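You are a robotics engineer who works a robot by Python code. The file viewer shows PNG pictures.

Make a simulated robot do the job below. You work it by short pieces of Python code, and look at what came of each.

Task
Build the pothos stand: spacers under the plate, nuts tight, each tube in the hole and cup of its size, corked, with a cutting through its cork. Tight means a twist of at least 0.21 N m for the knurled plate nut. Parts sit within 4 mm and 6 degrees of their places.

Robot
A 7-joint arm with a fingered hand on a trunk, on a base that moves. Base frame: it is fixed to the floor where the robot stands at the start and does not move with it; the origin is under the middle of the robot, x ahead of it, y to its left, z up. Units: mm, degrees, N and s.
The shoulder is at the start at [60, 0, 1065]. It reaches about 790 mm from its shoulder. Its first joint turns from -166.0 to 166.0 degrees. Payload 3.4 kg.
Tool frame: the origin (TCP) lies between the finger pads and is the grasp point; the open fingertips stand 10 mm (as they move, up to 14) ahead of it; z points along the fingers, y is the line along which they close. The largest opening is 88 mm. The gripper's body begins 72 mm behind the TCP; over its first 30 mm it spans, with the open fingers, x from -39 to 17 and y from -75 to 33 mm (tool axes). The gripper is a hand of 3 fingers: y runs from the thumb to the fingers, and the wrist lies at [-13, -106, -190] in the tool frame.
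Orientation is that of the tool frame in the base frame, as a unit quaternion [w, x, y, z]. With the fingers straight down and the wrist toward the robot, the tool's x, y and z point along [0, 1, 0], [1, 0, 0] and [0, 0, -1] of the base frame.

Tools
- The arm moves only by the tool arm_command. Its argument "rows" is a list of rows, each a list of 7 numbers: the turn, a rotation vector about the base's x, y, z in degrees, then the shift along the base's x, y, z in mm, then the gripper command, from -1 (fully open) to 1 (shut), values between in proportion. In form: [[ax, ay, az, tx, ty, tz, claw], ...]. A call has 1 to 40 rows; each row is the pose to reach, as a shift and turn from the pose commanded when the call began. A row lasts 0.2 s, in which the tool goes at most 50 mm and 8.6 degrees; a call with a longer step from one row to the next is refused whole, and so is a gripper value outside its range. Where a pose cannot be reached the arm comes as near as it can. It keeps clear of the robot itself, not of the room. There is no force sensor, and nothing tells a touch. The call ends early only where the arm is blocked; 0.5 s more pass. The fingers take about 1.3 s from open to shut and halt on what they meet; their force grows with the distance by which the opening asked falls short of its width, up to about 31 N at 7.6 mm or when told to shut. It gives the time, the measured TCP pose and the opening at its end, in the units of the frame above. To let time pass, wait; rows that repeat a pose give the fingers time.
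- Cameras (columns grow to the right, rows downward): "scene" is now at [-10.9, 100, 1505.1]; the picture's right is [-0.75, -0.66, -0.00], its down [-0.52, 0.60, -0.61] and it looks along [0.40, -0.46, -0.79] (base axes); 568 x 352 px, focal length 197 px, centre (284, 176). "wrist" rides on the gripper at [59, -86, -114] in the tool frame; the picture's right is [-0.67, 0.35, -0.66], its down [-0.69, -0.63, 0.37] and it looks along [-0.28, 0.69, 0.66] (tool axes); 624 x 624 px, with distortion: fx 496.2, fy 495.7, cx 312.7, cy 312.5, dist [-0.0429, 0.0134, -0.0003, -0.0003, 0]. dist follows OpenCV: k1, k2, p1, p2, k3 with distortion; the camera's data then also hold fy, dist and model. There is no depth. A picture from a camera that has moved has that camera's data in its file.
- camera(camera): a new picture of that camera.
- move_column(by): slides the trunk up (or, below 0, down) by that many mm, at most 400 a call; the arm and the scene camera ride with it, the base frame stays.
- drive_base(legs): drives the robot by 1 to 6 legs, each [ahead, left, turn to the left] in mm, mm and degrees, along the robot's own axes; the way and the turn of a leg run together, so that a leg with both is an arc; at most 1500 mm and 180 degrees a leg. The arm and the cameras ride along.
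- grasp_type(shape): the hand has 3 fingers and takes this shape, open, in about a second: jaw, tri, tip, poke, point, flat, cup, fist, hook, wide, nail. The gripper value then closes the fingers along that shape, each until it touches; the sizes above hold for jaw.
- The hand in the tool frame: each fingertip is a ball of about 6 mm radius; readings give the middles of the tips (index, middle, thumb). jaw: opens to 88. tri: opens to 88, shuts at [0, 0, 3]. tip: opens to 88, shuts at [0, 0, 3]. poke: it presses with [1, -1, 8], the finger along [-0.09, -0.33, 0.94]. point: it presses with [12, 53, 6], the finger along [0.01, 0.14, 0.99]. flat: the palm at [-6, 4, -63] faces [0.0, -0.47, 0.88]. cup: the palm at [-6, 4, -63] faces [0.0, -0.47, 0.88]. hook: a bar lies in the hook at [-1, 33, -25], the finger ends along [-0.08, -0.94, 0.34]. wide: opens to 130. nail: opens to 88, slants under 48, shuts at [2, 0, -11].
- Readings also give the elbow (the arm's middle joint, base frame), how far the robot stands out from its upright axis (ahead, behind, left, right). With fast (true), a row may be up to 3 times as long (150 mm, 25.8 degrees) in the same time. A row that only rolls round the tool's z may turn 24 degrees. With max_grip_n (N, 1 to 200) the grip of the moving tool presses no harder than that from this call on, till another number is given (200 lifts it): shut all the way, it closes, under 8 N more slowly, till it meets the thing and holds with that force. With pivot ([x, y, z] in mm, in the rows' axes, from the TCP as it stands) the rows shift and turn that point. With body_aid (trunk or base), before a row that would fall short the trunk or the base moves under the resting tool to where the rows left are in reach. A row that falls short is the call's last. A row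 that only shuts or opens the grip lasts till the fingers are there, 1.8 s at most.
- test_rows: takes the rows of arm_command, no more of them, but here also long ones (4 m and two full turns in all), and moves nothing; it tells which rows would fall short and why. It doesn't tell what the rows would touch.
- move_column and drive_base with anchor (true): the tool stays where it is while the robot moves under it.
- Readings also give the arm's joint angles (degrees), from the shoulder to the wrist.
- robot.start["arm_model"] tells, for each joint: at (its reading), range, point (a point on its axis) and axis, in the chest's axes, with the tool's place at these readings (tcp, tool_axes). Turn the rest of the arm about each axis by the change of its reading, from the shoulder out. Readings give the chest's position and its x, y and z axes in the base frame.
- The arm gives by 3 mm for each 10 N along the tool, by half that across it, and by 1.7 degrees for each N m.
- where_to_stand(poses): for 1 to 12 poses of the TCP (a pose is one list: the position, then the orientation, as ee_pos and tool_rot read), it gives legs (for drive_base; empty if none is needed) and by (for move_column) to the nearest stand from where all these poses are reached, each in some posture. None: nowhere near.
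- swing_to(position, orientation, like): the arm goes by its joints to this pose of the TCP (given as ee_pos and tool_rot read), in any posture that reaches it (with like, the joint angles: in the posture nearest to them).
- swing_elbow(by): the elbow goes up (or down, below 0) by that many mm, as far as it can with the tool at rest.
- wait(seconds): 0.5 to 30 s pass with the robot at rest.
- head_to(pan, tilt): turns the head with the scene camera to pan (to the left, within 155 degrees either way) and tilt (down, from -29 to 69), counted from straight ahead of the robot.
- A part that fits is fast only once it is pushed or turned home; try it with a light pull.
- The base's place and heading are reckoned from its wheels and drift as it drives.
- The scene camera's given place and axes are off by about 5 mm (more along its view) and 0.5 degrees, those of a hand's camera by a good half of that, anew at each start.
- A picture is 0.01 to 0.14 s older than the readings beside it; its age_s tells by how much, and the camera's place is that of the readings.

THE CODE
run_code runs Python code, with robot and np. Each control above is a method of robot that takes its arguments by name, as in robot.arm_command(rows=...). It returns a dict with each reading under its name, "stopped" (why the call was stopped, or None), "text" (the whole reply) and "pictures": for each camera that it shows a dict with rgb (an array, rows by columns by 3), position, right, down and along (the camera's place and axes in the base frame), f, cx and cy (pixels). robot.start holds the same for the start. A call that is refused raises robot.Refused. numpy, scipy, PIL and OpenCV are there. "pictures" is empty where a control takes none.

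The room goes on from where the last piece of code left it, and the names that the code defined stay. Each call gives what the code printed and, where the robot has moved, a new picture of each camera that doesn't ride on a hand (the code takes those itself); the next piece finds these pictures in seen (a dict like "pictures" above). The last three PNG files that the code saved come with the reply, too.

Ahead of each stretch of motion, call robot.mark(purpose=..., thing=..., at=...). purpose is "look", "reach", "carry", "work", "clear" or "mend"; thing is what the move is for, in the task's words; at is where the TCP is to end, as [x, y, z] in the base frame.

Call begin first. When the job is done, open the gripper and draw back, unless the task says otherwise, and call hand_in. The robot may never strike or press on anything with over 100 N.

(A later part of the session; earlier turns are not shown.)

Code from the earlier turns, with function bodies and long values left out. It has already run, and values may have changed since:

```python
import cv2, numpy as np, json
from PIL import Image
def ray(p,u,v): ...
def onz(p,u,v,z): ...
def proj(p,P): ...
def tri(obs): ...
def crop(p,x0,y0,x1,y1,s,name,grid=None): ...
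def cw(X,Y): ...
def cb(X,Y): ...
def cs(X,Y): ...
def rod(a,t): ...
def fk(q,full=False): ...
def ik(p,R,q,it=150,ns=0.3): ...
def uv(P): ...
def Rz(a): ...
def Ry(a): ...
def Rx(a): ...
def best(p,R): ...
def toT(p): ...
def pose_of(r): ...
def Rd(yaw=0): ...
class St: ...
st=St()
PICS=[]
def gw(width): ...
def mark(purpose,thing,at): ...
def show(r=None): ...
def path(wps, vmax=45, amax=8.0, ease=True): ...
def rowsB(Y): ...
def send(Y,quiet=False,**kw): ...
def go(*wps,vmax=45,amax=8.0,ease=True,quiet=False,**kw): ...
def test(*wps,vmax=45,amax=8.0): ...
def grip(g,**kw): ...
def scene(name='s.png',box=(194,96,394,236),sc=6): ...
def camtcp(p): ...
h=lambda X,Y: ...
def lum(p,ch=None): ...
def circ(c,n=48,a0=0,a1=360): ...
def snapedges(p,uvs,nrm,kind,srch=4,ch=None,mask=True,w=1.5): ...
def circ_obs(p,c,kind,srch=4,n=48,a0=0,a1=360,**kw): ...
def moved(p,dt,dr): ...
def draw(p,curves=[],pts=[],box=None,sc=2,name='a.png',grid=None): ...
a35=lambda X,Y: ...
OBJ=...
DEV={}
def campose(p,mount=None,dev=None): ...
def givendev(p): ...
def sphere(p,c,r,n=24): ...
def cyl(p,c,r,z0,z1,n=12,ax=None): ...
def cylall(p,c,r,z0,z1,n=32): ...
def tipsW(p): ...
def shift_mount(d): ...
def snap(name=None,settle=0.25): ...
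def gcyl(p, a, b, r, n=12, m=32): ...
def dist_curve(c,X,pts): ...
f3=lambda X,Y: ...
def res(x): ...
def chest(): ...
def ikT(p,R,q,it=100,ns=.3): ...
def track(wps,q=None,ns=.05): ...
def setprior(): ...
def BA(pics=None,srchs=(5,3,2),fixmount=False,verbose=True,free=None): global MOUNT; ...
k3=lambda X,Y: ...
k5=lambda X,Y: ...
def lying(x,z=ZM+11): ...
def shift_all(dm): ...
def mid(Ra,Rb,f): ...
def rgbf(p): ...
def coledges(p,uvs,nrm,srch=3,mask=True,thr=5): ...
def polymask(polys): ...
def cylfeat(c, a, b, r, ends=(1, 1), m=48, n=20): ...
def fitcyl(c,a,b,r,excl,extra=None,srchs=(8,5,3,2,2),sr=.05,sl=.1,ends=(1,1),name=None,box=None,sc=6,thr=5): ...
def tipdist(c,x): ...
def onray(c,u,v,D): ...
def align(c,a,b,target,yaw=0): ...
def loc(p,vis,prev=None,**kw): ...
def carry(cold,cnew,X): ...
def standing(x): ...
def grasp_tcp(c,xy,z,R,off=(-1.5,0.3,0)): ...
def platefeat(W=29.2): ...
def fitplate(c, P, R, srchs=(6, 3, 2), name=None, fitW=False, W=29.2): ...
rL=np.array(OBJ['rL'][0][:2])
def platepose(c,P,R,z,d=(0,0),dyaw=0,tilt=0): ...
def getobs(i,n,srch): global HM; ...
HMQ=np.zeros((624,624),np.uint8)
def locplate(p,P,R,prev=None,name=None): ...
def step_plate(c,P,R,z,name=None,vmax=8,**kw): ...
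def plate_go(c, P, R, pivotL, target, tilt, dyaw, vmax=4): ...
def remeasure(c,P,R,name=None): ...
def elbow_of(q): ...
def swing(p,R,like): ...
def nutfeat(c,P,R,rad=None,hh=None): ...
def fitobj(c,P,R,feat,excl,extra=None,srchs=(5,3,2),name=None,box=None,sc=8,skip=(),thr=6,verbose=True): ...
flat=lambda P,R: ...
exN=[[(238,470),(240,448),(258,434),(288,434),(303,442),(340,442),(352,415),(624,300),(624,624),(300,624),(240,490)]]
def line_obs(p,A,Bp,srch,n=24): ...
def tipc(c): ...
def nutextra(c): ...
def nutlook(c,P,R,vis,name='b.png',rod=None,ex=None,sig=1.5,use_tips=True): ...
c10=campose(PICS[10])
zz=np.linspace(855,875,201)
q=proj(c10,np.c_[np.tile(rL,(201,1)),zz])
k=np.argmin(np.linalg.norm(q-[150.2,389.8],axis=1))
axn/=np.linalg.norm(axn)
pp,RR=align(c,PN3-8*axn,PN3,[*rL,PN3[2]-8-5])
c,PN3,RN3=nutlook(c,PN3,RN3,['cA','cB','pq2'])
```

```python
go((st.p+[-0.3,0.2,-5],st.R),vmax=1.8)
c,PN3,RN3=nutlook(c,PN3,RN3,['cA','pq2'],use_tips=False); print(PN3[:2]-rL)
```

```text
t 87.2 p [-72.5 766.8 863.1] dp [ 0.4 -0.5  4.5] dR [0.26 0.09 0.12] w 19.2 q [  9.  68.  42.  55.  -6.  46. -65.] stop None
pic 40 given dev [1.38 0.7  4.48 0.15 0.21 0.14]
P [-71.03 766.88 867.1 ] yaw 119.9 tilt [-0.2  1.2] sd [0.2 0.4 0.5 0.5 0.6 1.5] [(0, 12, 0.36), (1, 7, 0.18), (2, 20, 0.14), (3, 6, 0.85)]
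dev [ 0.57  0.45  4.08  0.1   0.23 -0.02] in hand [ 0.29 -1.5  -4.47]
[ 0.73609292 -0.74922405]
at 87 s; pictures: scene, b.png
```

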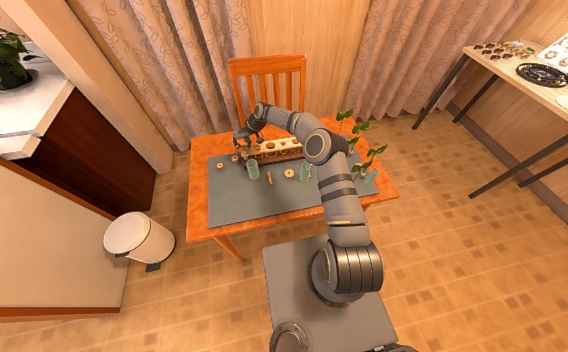

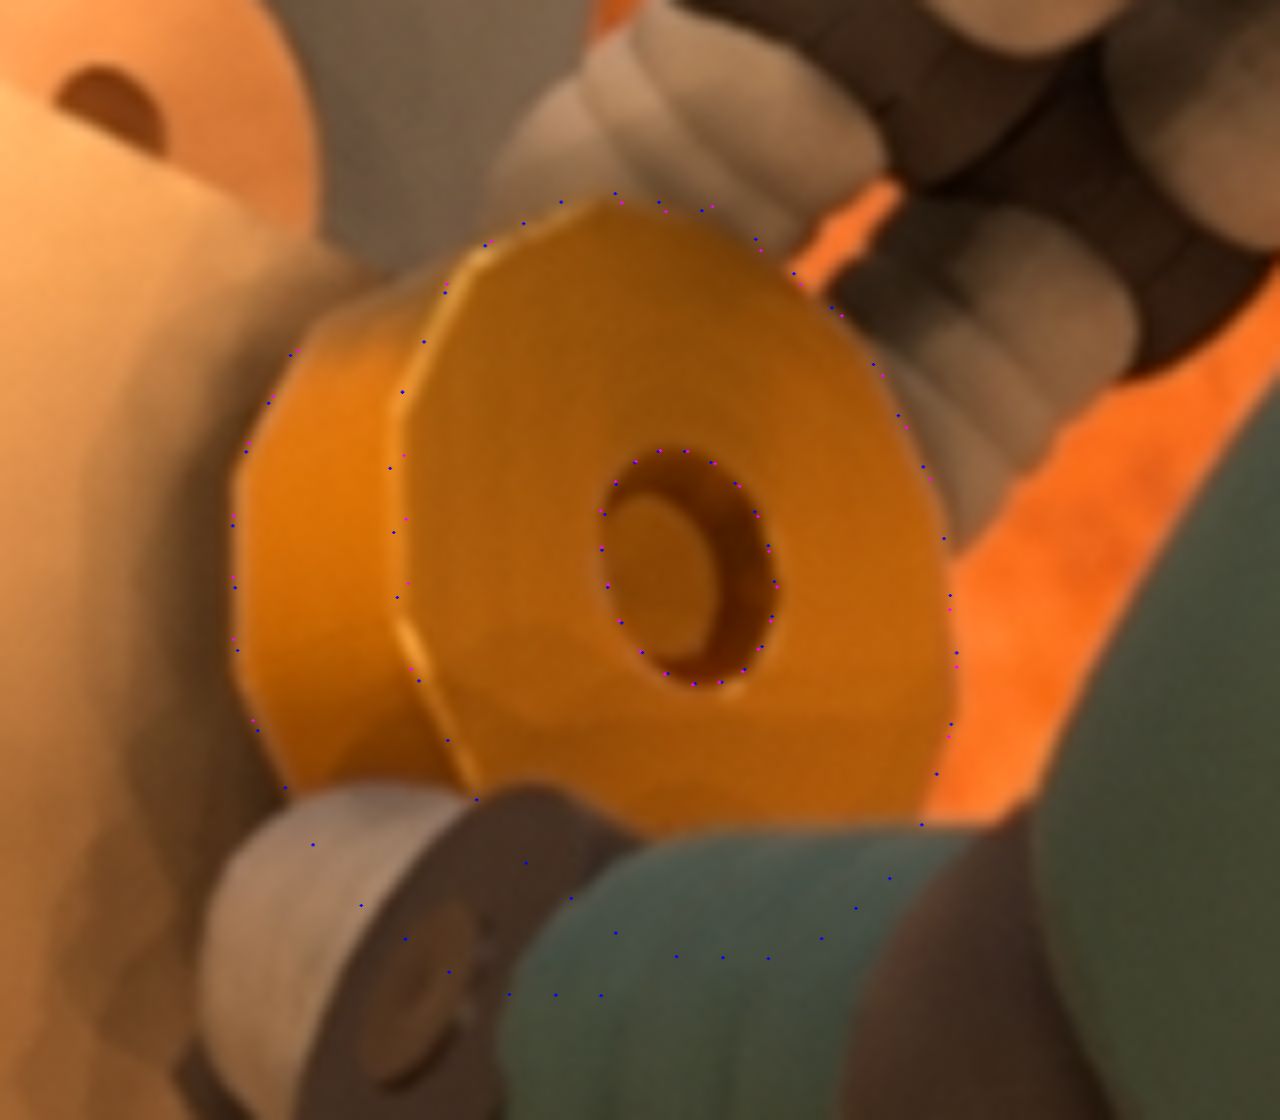

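```python
mark('work','knurled plate nut',(*rL,860))
def turn_rows(center,ang,dz=0,step=8,g=None,pre=None):
    # rotate the commanded pose about the vertical through center (commanded frame)
    n=int(np.ceil(abs(ang)/step+1.0)); w_=np.ones(n); w_[0]=.5; w_[-1]=.5; f=np.cumsum(w_)/w_.sum(); Y=[]
    d=st.p-np.r_[center[:2],st.p[2]]
    for k,x in enumerate(f):
        sh=Rz(ang*x)@d-d+[0,0,dz*x]
        if pre is not None: sh=sh+np.array(pre)*min(1,(k+1)/2)
        Y.append([0,0,ang*x,*sh,st.g if g is None else g])
    return np.array(Y)
cen=st.p+st.R@np.array([-0.3,-1.0,0])
Y=turn_rows(cen,-120,dz=-0.3,pre=[0,0,2]); print(robot.test_rows(rows=rowsB(Y))['text'])
r=send(Y); print(r['fingertips'])
p=snap('a.png'); p['sig']=1.5; p['mask']=HMQ|polymask([[(225,400),(280,365),(340,380),(340,470),(225,470)]])
cprev=c; DEV[p['i']]=np.r_[givendev(p)[:3]/2+(p['tp']-p['cp'])/2,givendev(p)[3:]/2]; c=campose(p)
PN4,RN4=fitobj(c,carry(cprev,c,PN3)[0],c['Rt']@cprev['Rt'].T@RN3,nutfeat,exN,srchs=(8,6,4,3,2),name='b.png'); print((c['Rt'].T@(PN4-c['t'])).round(2))
```

```text
every row is in reach
fingertips at the last pose, as now bent (base frame): [[746.0, -241.0, 857.0], [732.0, -245.0, 858.0], [731.0, -212.0, 858.0]]
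t 90.9 p [-72.2 769.1 862.3] dp [-0.8  1.   2. ] dR [ 0.24 -0.1   0.07] w 19.2 q [-48.  75. -48.  45.   9.  63.  79.] stop None
[[4.7, 14.2, 2.8], [-8.9, 13.9, 1.9], [-0.9, -17.6, 2.3]]
pic 41 given dev [ 1.22  1.69  3.08  0.38 -0.05  0.  ]
P [-72.36 768.6  866.83] yaw -0.9 tilt [0.7 1.1] sd [0.4 0.1 0.4 0.8 0.5 1.5] [(0, 11, 0.21), (1, 7, 0.16), (2, 19, 0.45), (3, 8, 0.84)]
[ 0.02 -1.43 -4.03]
at 91 s; pictures: scene, a.png, b.png
```

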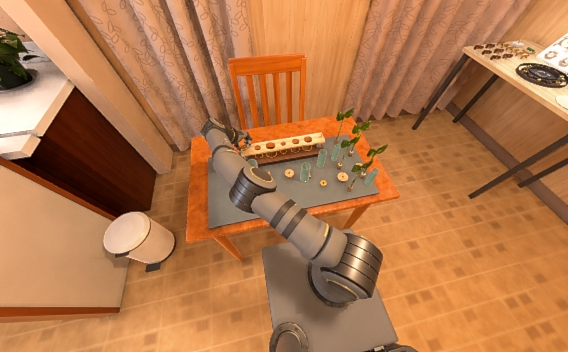

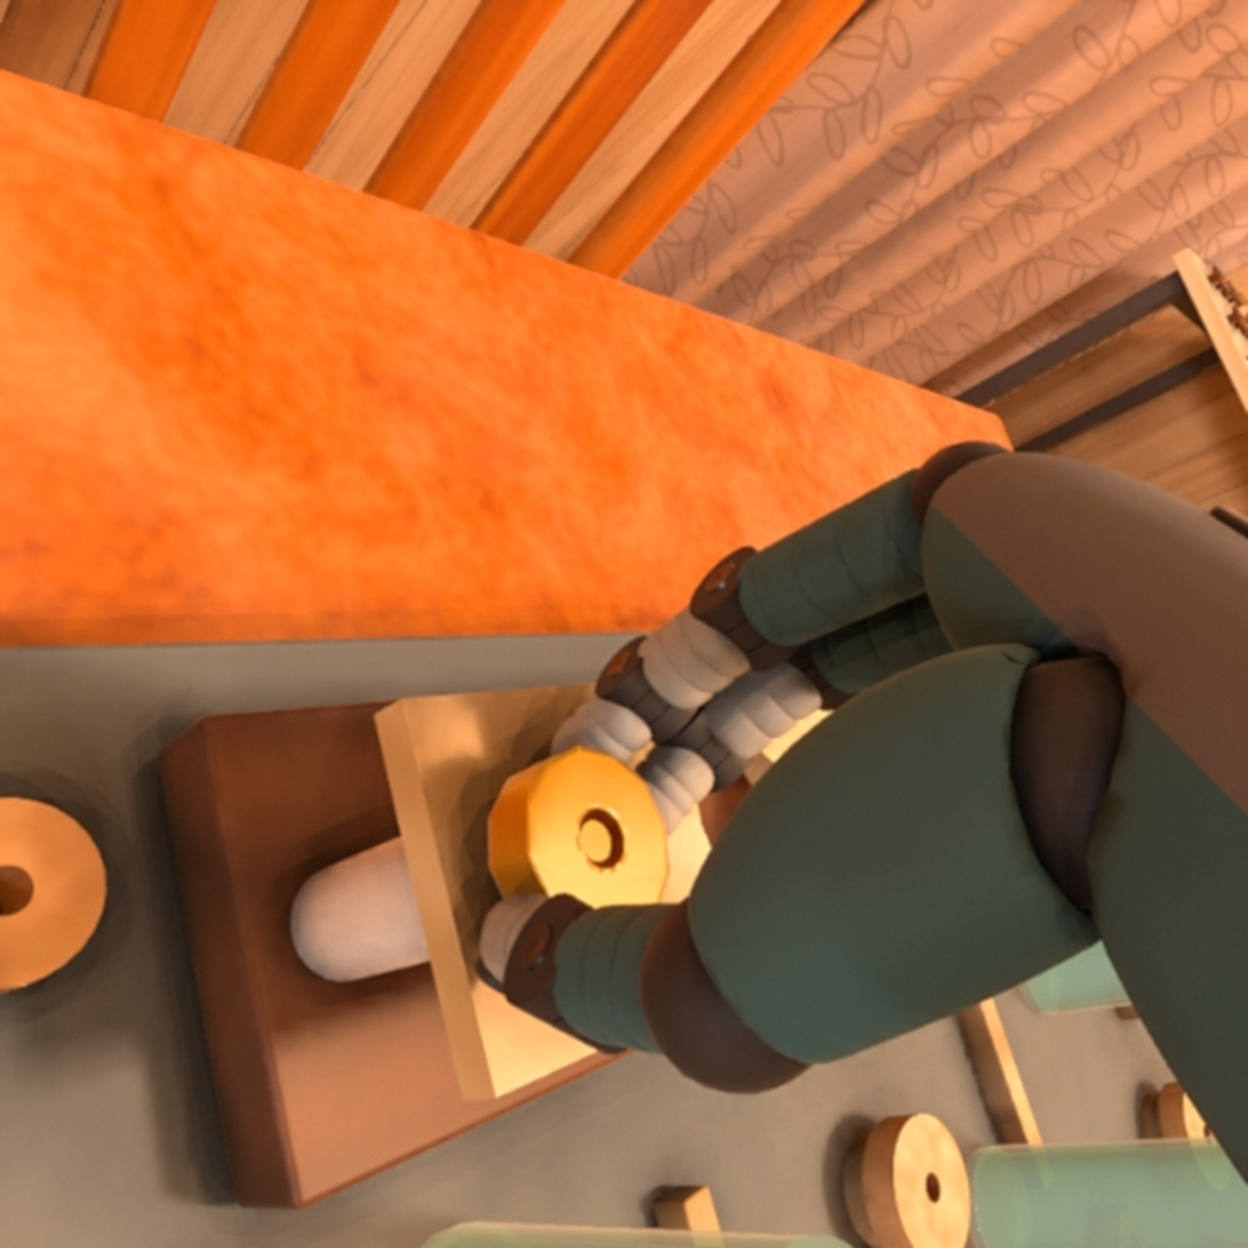

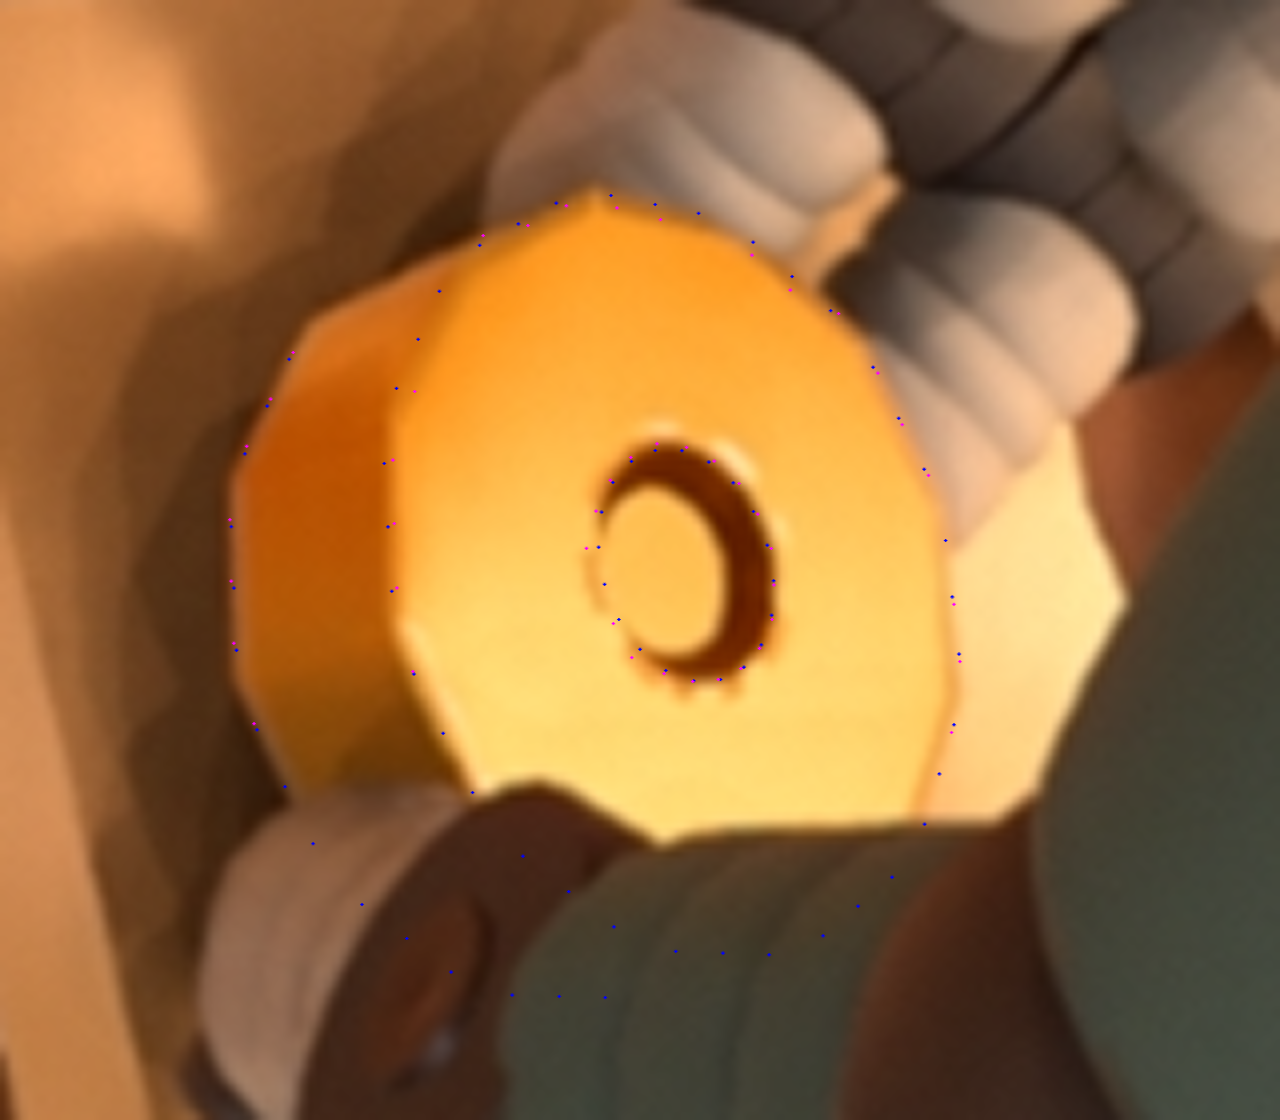

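```python
import io,contextlib
def quiet(f,*a,**k):
    with contextlib.redirect_stdout(io.StringIO()): return f(*a,**k)
def roll_rows(ang,step,g):
    n=int(np.ceil(abs(ang)/step+1.0)); w_=np.ones(n); w_[0]=.6; w_[-1]=.4; f=np.cumsum(w_)/w_.sum()
    return np.array([[0,0,ang*x,0,0,0,g] for x in f])
def nutcheck(rod_,top,name=None):
    p=quiet(snap,settle=.1); DEV[p['i']]=np.r_[givendev(p)[:3]/2+(p['tp']-p['cp'])/2,givendev(p)[3:]/2]; c=campose(p)
    best=None
    hy=np.degrees(np.arctan2(c['Rt'][1,1],c['Rt'][0,1]))-90
    for dy in (0,10,20):
        P,R=fitobj(c,c['t']+c['Rt']@[-0.3,-1.1,-2.8],Rz(hy+48+dy),nutfeat,exN,extra=lambda P,R:np.degrees(R[:2,2])/.5,srchs=(8,5,3,2),verbose=False)
        if best is None or fitobj.cost<best[0]: best=(fitobj.cost,P,R)
    P,R=fitobj(c,best[1],best[2],nutfeat,exN,extra=lambda P,R:np.degrees(R[:2,2])/.5,srchs=(2,),verbose=False)
    x_,y_=proj(c,P)[0]; tile=draw(c,[],box=(int(x_)-62,int(y_)-50,int(x_)+48,int(y_)+45),sc=4,name=None)
    ny=np.degrees(np.arctan2(R[1,0],R[0,0]))
    print('pic',p['i'],'nut',P.round(1),'in hand',(c['Rt'].T@(P-c['t'])).round(1),'rel yaw %.1f'%((ny-hy)%30),'abs %.1f'%(ny%30),'hand dyaw %.2f'%givendev(p)[5],'w',st.r['grip_width'],'cost %.2f'%best[0])
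    return tile,P,c
def stroke(rod_,z,y0,y1,force=12,first=False,step=14):
    tgt=np.r_[rod_,z]
    if first:
        grip(gw(42),quiet=True); go((tgt,Rd(y0),gw(42)),quiet=True)
    else:
        cur=np.degrees(np.arctan2(st.R[1,1],st.R[0,1]))-90; d=tgt-st.p
        Y=roll_rows((y0-cur+180)%360-180,22,gw(42)); Y[:,3:6]=d
        send(np.vstack([[0,0,0,0,0,0,gw(42)],[0,0,0,*d,gw(42)],Y]) if np.linalg.norm(d)>1e-6 else np.vstack([[0,0,0,0,0,0,gw(42)],Y]),quiet=True)
    send(np.vstack([[0,0,0,0,0,0,1],roll_rows(y1-y0,step,1)]),quiet=True,max_grip_n=force)
    print('t',st.r['clock'],st.r['stopped'],end=' ')
tiles=[]
cL=rL-[0.2,0.5]
stroke(cL,863.0,70,-50,first=True); t_,P_,c=nutcheck(rL,866); tiles.append(t_)
stroke(cL,863.0,70,-50); t_,P_,c=nutcheck(rL,866); tiles.append(t_)
Image.fromarray(np.hstack(tiles)).save('a.png')
```

```text
t 99.6 None pic 42 nut [-72.5 768.1 865.9] in hand [ 0.  -1.  -3.3] rel yaw 25.2 abs 5.2 hand dyaw 0.06 w 19.1 cost 0.78
t 106.5 None pic 43 nut [-71.8 769.3 864.6] in hand [ 0.5 -0.4 -1.8] rel yaw 0.0 abs 10.0 hand dyaw 0.02 w 19.7 cost 0.92
at 106 s; pictures: scene, a.png
```

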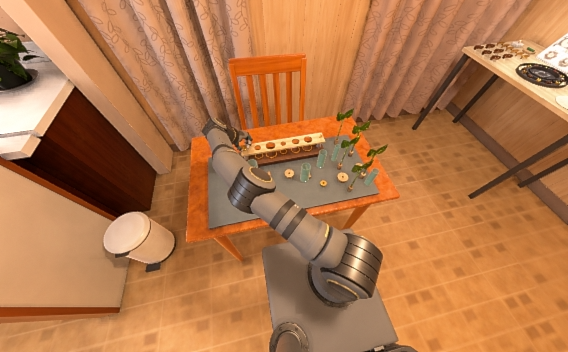

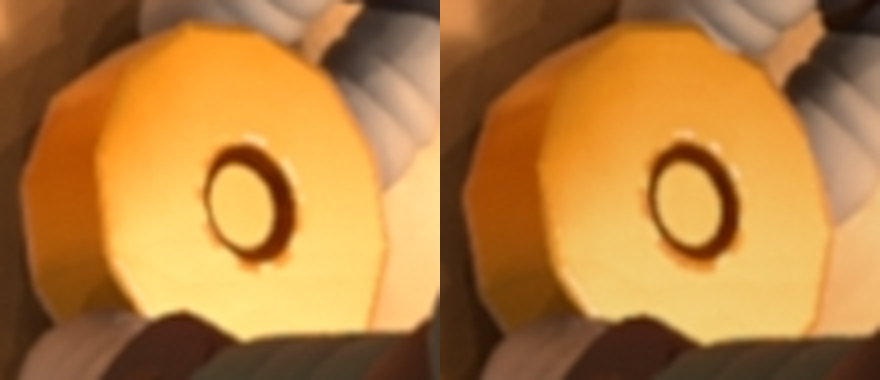

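```python
tiles=[]; z=863.0
for k in range(4):
    z-=0.4
    stroke(cL,z,70,-50); t_,P_,c=nutcheck(rL,866); tiles.append(t_)
Image.fromarray(np.vstack([np.hstack(tiles[:2]),np.hstack(tiles[2:])])).save('a.png')
```

```text
t 113.8 None pic 44 nut [-72.5 766.8 865.2] in hand [-1.5 -1.3 -2.2] rel yaw 5.5 abs 15.4 hand dyaw -0.04 w 18.3 cost 0.80
t 120.6 None pic 45 nut [-58.5 769.8 848.4] in hand [-8.4 10.2 14.6] rel yaw 15.8 abs 25.9 hand dyaw 0.12 w 9.1 cost 1.28
t 128.4 None pic 46 nut [-78.5 765.  872.7] in hand [  4.6  -8.5 -11.3] rel yaw 1.5 abs 11.6 hand dyaw 0.14 w 10.4 cost 1.17
t 136.2 None pic 47 nut [-60.  766.7 854.4] in hand [-4.9  6.3  6.9] rel yaw 29.7 abs 9.7 hand dyaw -0.06 w 3.0 cost 1.21
at 136 s; pictures: scene, a.png
```

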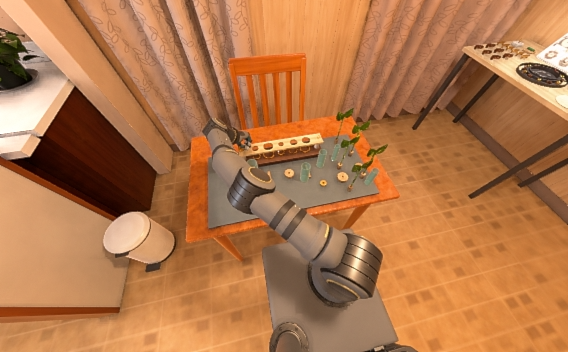

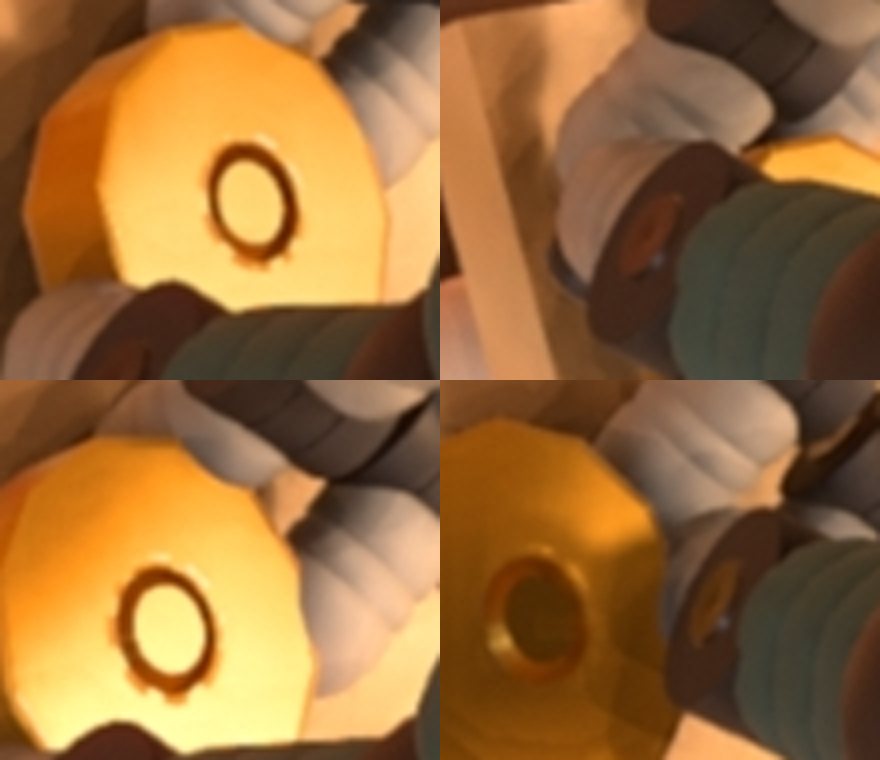

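```python
ims=[]
for i in (44,45,46,47):
    c=campose(PICS[i]); ims.append(draw(c,cylall(c,rL,11,790.5,840,16)+[circ(OBJ[n][0],16) for n in ['cB','cC','t4']],sc=1,name=None)); print(i,givendev(PICS[i]).round(1),PICS[i]['tips'].tolist())
Image.fromarray(np.vstack([np.hstack(ims[:2]),np.hstack(ims[2:])])).save('a.png')
S4=scene('b.png',(204,106,384,216),8)
```

```text
44 [-0.2  1.8  1.5  0.2 -0.  -0. ] [[5.0, 13.6, 3.9], [-10.5, 14.8, 3.8], [1.6, -18.1, 2.8]]
45 [0.7 2.5 2.  0.3 0.2 0.1] [[4.4, 0.5, 0.8], [-9.3, 15.8, 4.3], [2.1, -4.0, 0.0]]
46 [ 3.4  0.6  0.6  0.  -0.2  0.1] [[6.9, 6.3, 4.6], [-9.0, 2.6, 2.0], [4.4, -26.1, 3.0]]
47 [ 3.4 -1.3 -0.6  0.3 -0.4 -0.1] [[4.2, 7.7, 0.8], [-9.4, 5.1, 4.1], [-3.7, 2.1, -0.6]]
at 136 s; pictures: a.png, b.png
```

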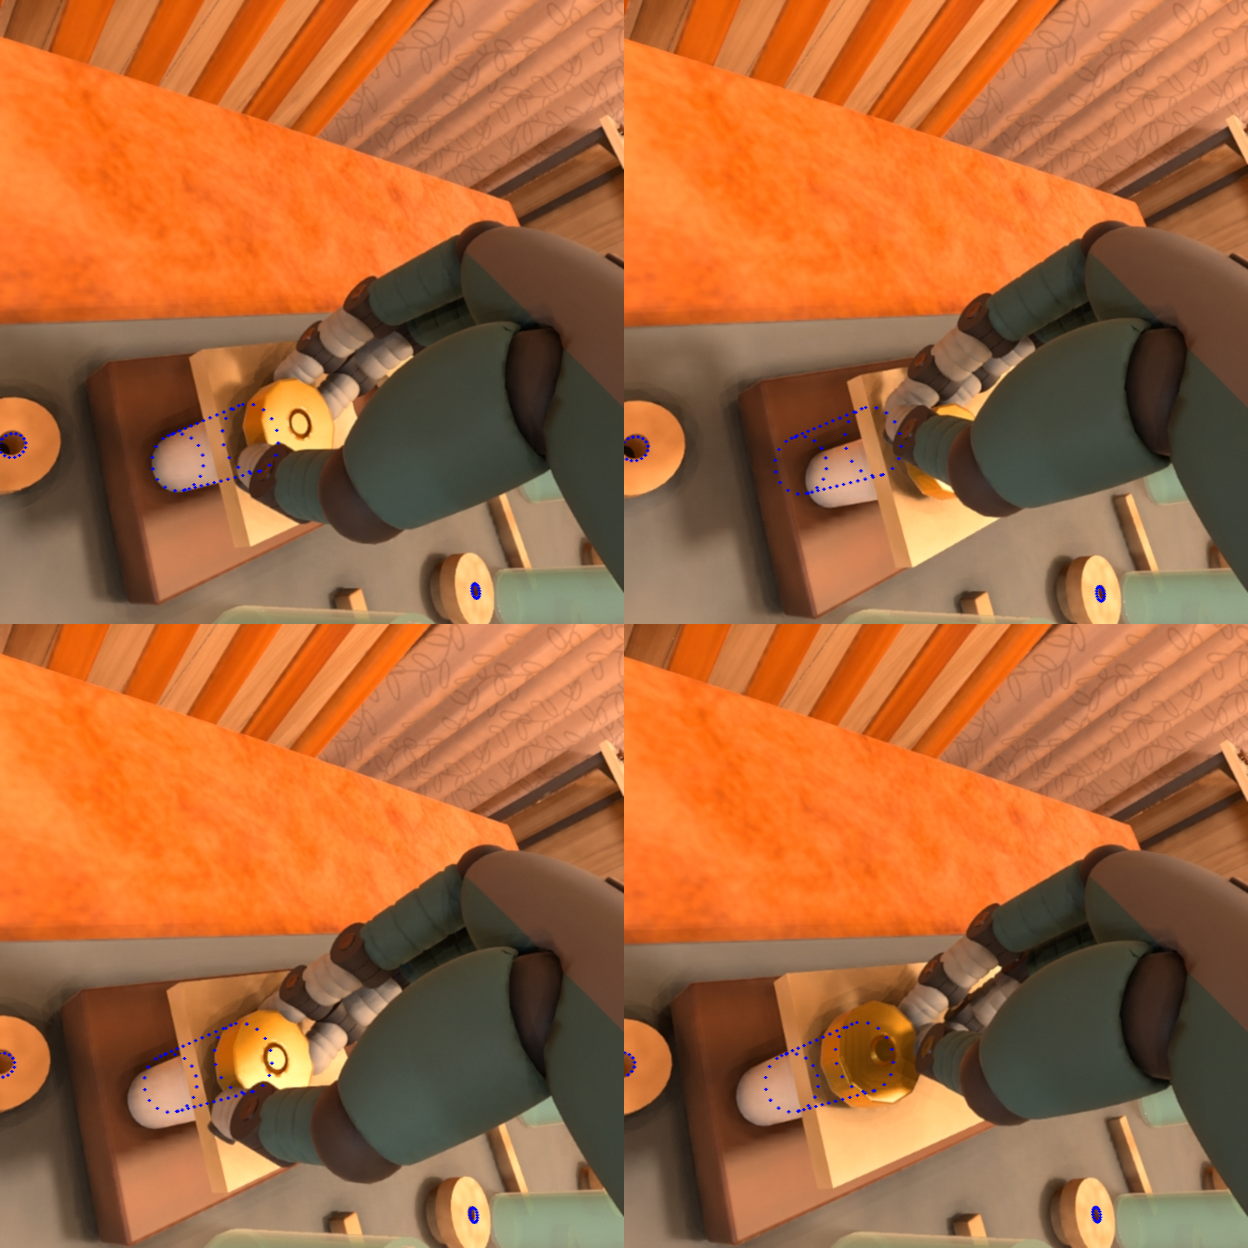

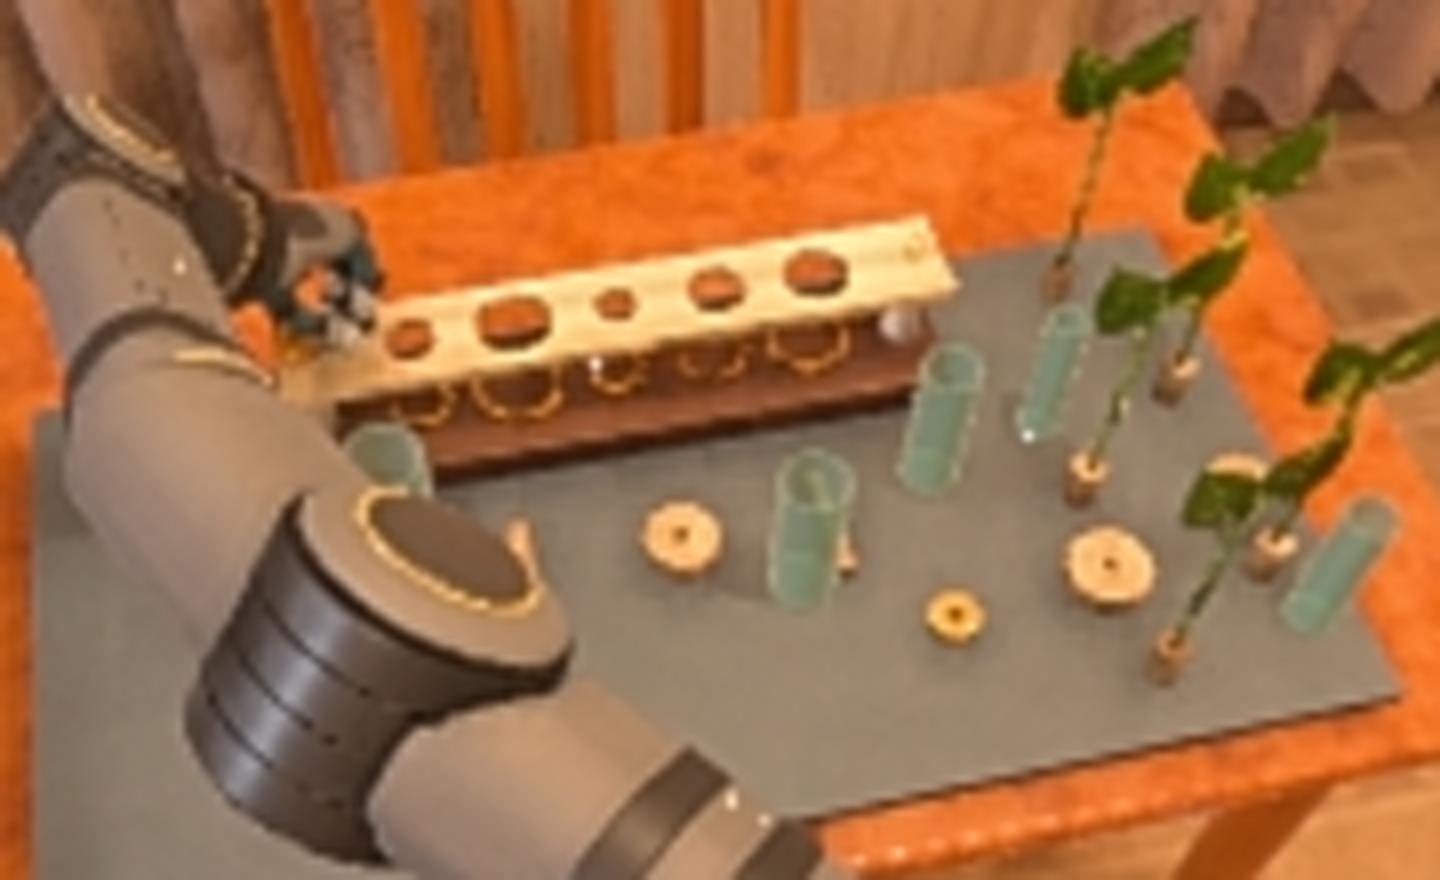

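```python
p=snap('a.png'); crop(p,180,350,360,510,7,'b.png',20); print(st.r['text'])
```

```text
pic 48 given dev [ 3.43 -1.3  -0.57  0.28 -0.43 -0.06]
clock: 136.2
ee_pos: [734.1, -232.2, 861.7]
tool_rot: [0.002, 0.988, 0.151, -0.001]
grip_width: 3.0
shape: jaw
fingertips: [[4.2, 7.7, 0.8], [-9.4, 5.1, 4.1], [-3.7, 2.1, -0.6]]
joint angles: [-49.1, 73.2, -48.4, 48.6, 10.1, 60.4, 77.9]
elbow: [385.3, -103.9, 1116.0]
joints allow a turn about the tool's z of: [10.0, -130.0]
trunk travel left (down, up): [-538.0, 52.0]
robot x, y, heading: [90.8, -167.6, -23.4]
stands out: [651.0, 269.0, 334.0, 277.0]
chest position: [89.1, -167.2, 1064.1]
chest axes: [[0.9168, -0.3994, 0.0003], [0.3994, 0.9168, -0.0003], [-0.0001, 0.0004, 1.0]]
head pan, tilt: [-12.0, 55.9]
at 136 s; pictures: a.png, b.png
```

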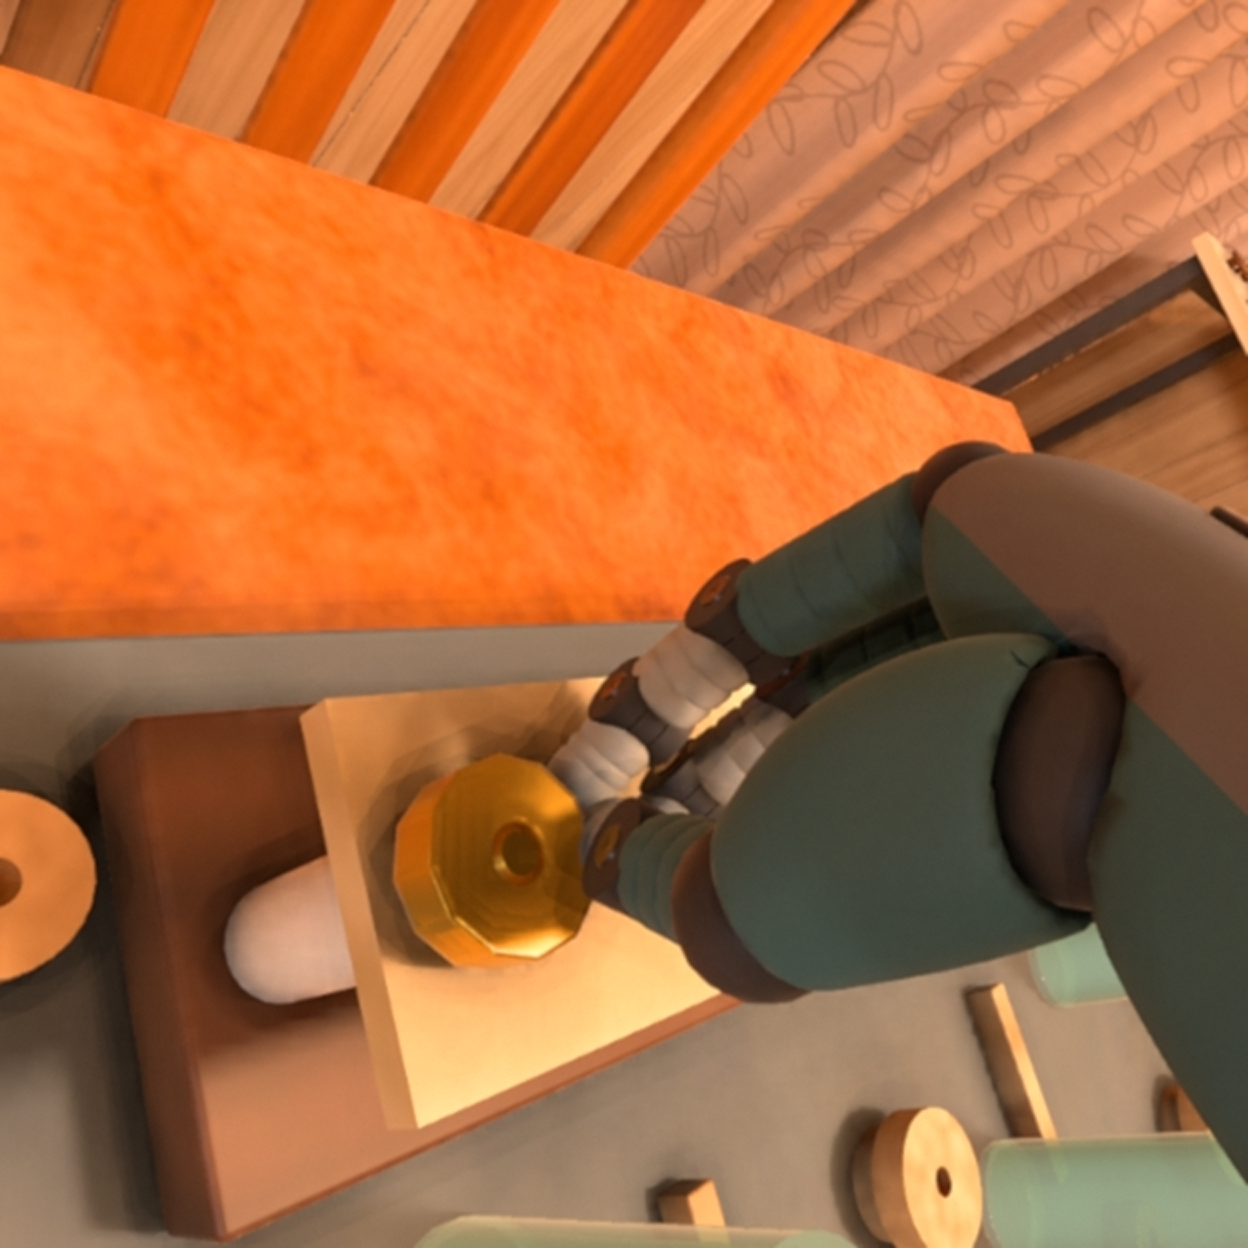

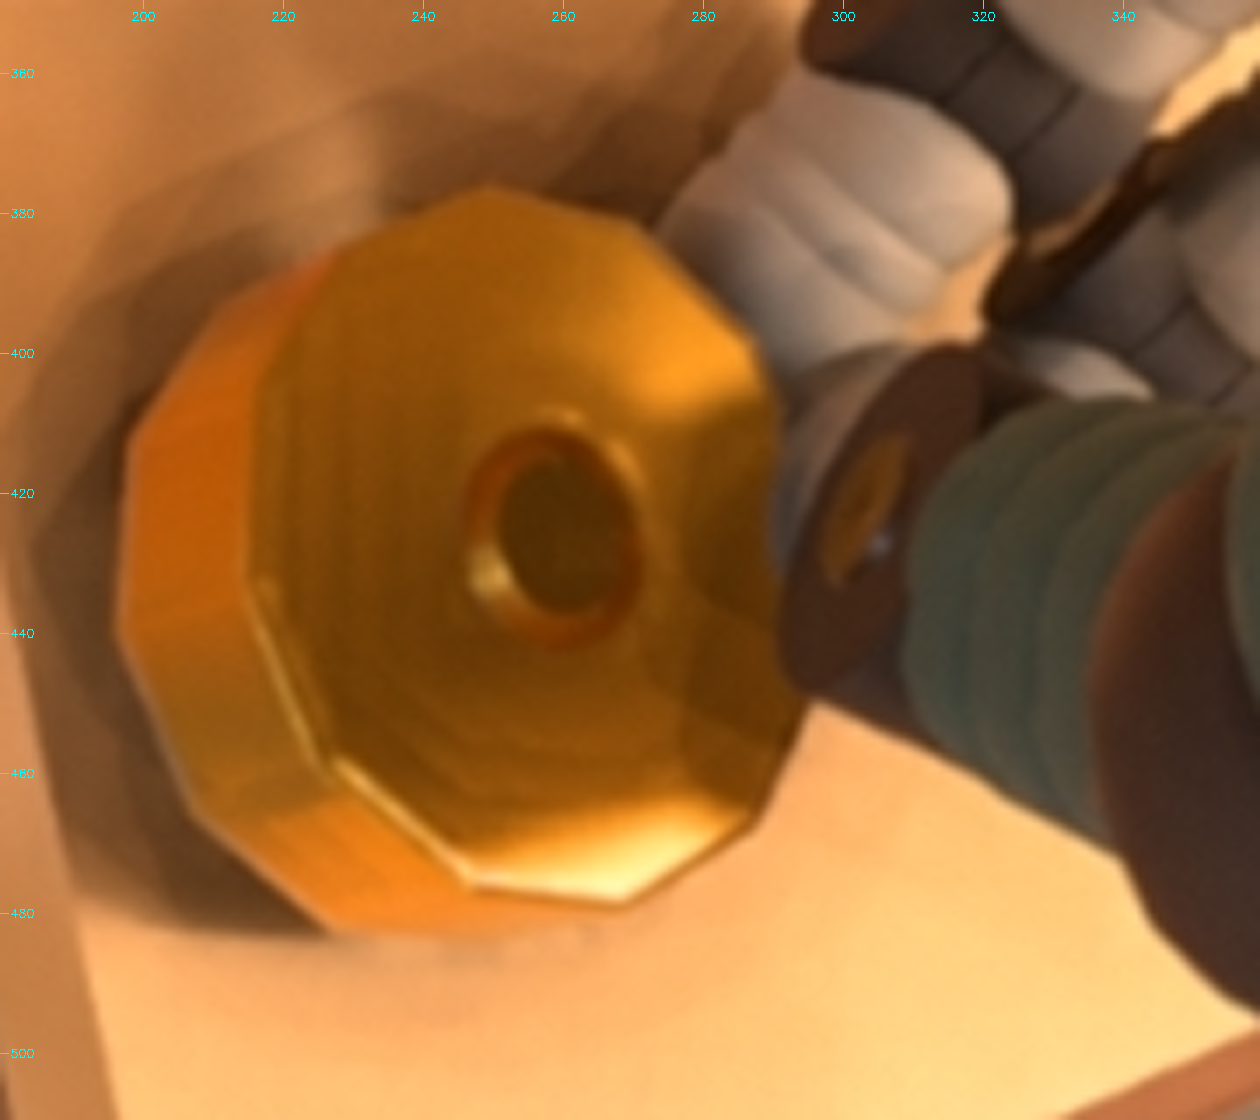

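```python
p['sig']=2; c=loc(p,['cC','t4'] if False else ['cC'],None,srchs=(4,2))
DEV[48][:3]=(DEV[48][:3]+givendev(p)[:3])/2; c=campose(p); print(DEV[48])
P0_=onz(c,258,427,863); v0=onz(c,249.5,376,863)-P0_
exC=[[(288,400),(288,450),(624,624),(624,300)]]
PN5,RN5=fitobj(c,P0_,Rz(np.degrees(np.arctan2(v0[1],v0[0]))),nutfeat,exC,extra=lambda P,R:np.degrees(R[:2,2])/.3,name='b.png',skip=(2,))
print((c['Rt'].T@(PN5-c['t'])).round(1), tipsW(c).round(1))
for i in (44,48):
    cc=campose(PICS[i])
    if i==44: print([onz(cc,*q,848.3).round(1) for q in [(200,349),(248,546)]])
    else: print([onz(cc,*h(*q),848.3).round(1) for q in [(326,699),(417,1127)]])
```

```text
dev 48 [ 3.15 -0.27  0.77  0.12 -0.26 -0.01] given [ 3.43 -1.3  -0.57  0.28 -0.43 -0.06]
cC [102.  645.7 783.5   3.9]  [(48, 12, 0.19)]
[ 3.29070559 -0.78508668  0.10357092  0.11655069 -0.26430851 -0.00594481]
P [-83.6  766.55 863.67] yaw 84.6 tilt [0.5 0.3] sd [0.2 0.1 0.3 0.3 0.3 1. ] [(0, 14, 0.42), (1, 15, 0.49), (3, 15, 0.63)]
[  9.7 -11.3  -2.2] [[-65.5 774.5 860.7]
 [-58.7 762.4 857.4]
 [-64.7 764.9 862.1]]
[array([-88.1, 796.5, 848.3]), array([-88.5, 738.7, 848.3])]
[array([-97.4, 794.8, 848.3]), array([-98.6, 736.9, 848.3])]
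at 136 s; pictures: b.png
```

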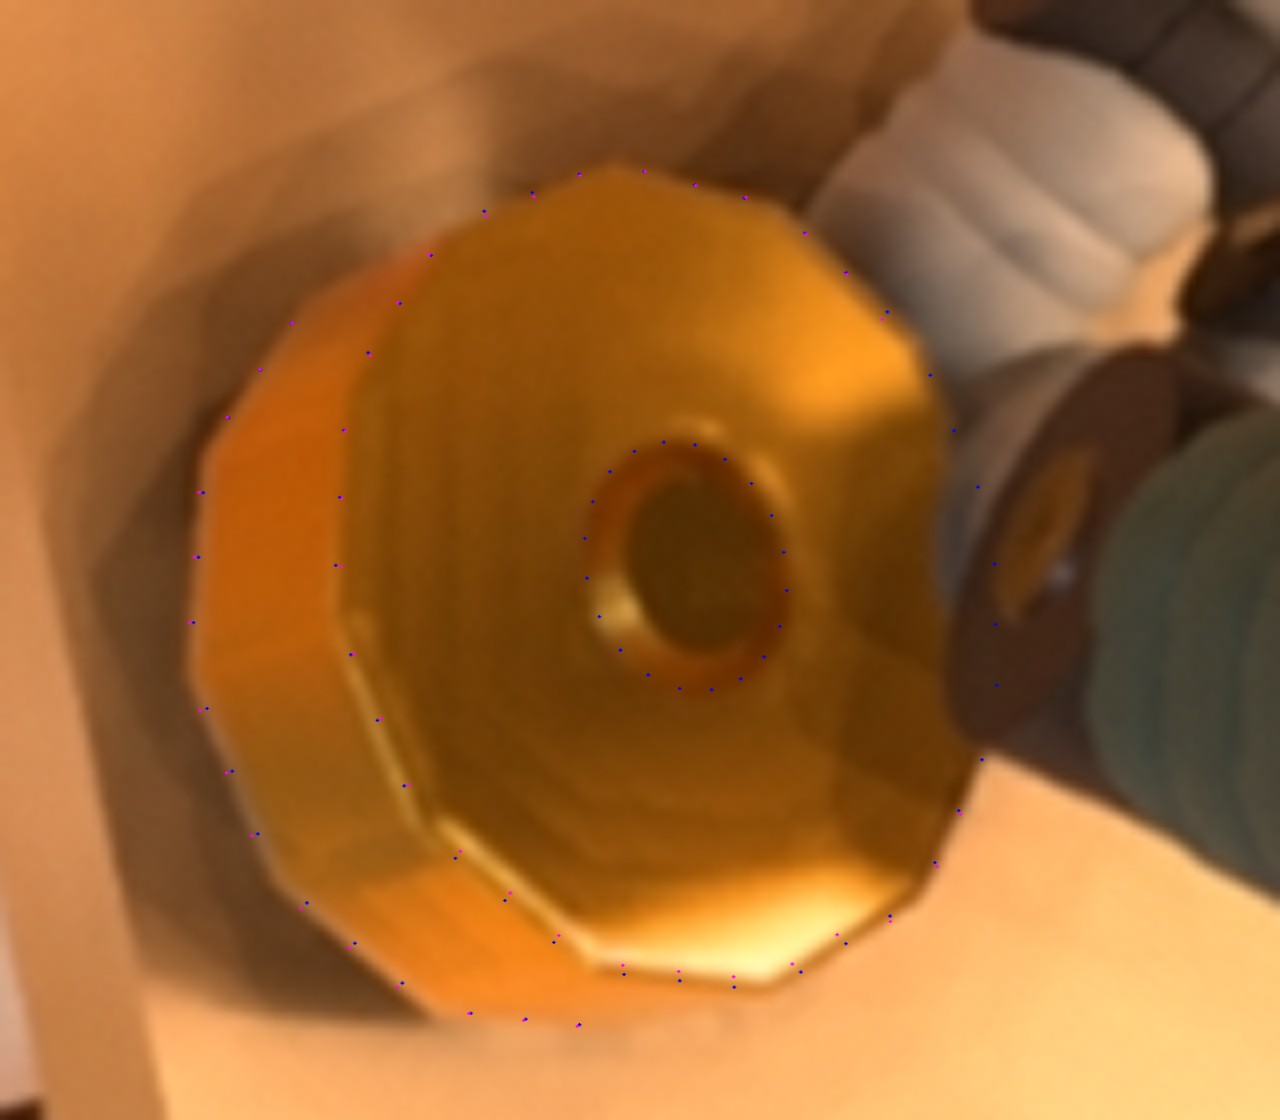

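```python
mark('mend','knurled plate nut',(-82.5,766,861))
p0_=st.p.copy()
go((p0_+[9,-1,2],st.R,1),(p0_+[9,-1,22],Rd(-42),1),vmax=12,quiet=True)
go(((-75,766,888),Rd(0),gw(30)),((-82.7,765.6,882),Rd(66),gw(50)))
p=snap('a.png'); DEV[p['i']]=np.r_[givendev(p)[:3]/2.5+(p['tp']-p['cp'])/2.5,givendev(p)[3:]/2]; p['sig']=1.5; p['mask']=HMQ
c=loc(p,['cA'],p['i'],srchs=(4,2))
PN5,RN5=fitobj(c,PN5,RN5,nutfeat,[],extra=lambda P,R:np.degrees(R[:2,2])/.3,srchs=(8,5,3,2),name='b.png',skip=(2,)); print((c['Rt'].T@(PN5-c['t'])).round(1))
```

```text
t 141.3 p [-81.2 766.4 881.4] dp [ 1.5  0.8 -0.6] dR [-0.   -0.11  0.02] w 49.4 q [  4.  62.  33.  56.   4.  45. -62.] stop None
pic 49 given dev [-0.99  0.61  0.35 -0.14  0.07  0.03]
dev 49 [ 0.58  0.59 -0.43 -0.07  0.02  0.01] given [-0.99  0.61  0.35 -0.14  0.07  0.03]
cA [-196.9  759.9  782.9    3.9]  [(49, 12, 0.09)]
P [-83.69 766.77 863.83] yaw 84.6 tilt [-0.2  0.2] sd [0.1 0.2 0.3 0.2 0.3 0.9] [(0, 18, 0.23), (1, 15, 0.1), (3, 17, 0.19)]
[ 0.1  1.7 17.7]
at 141 s; pictures: scene, a.png, b.png
```

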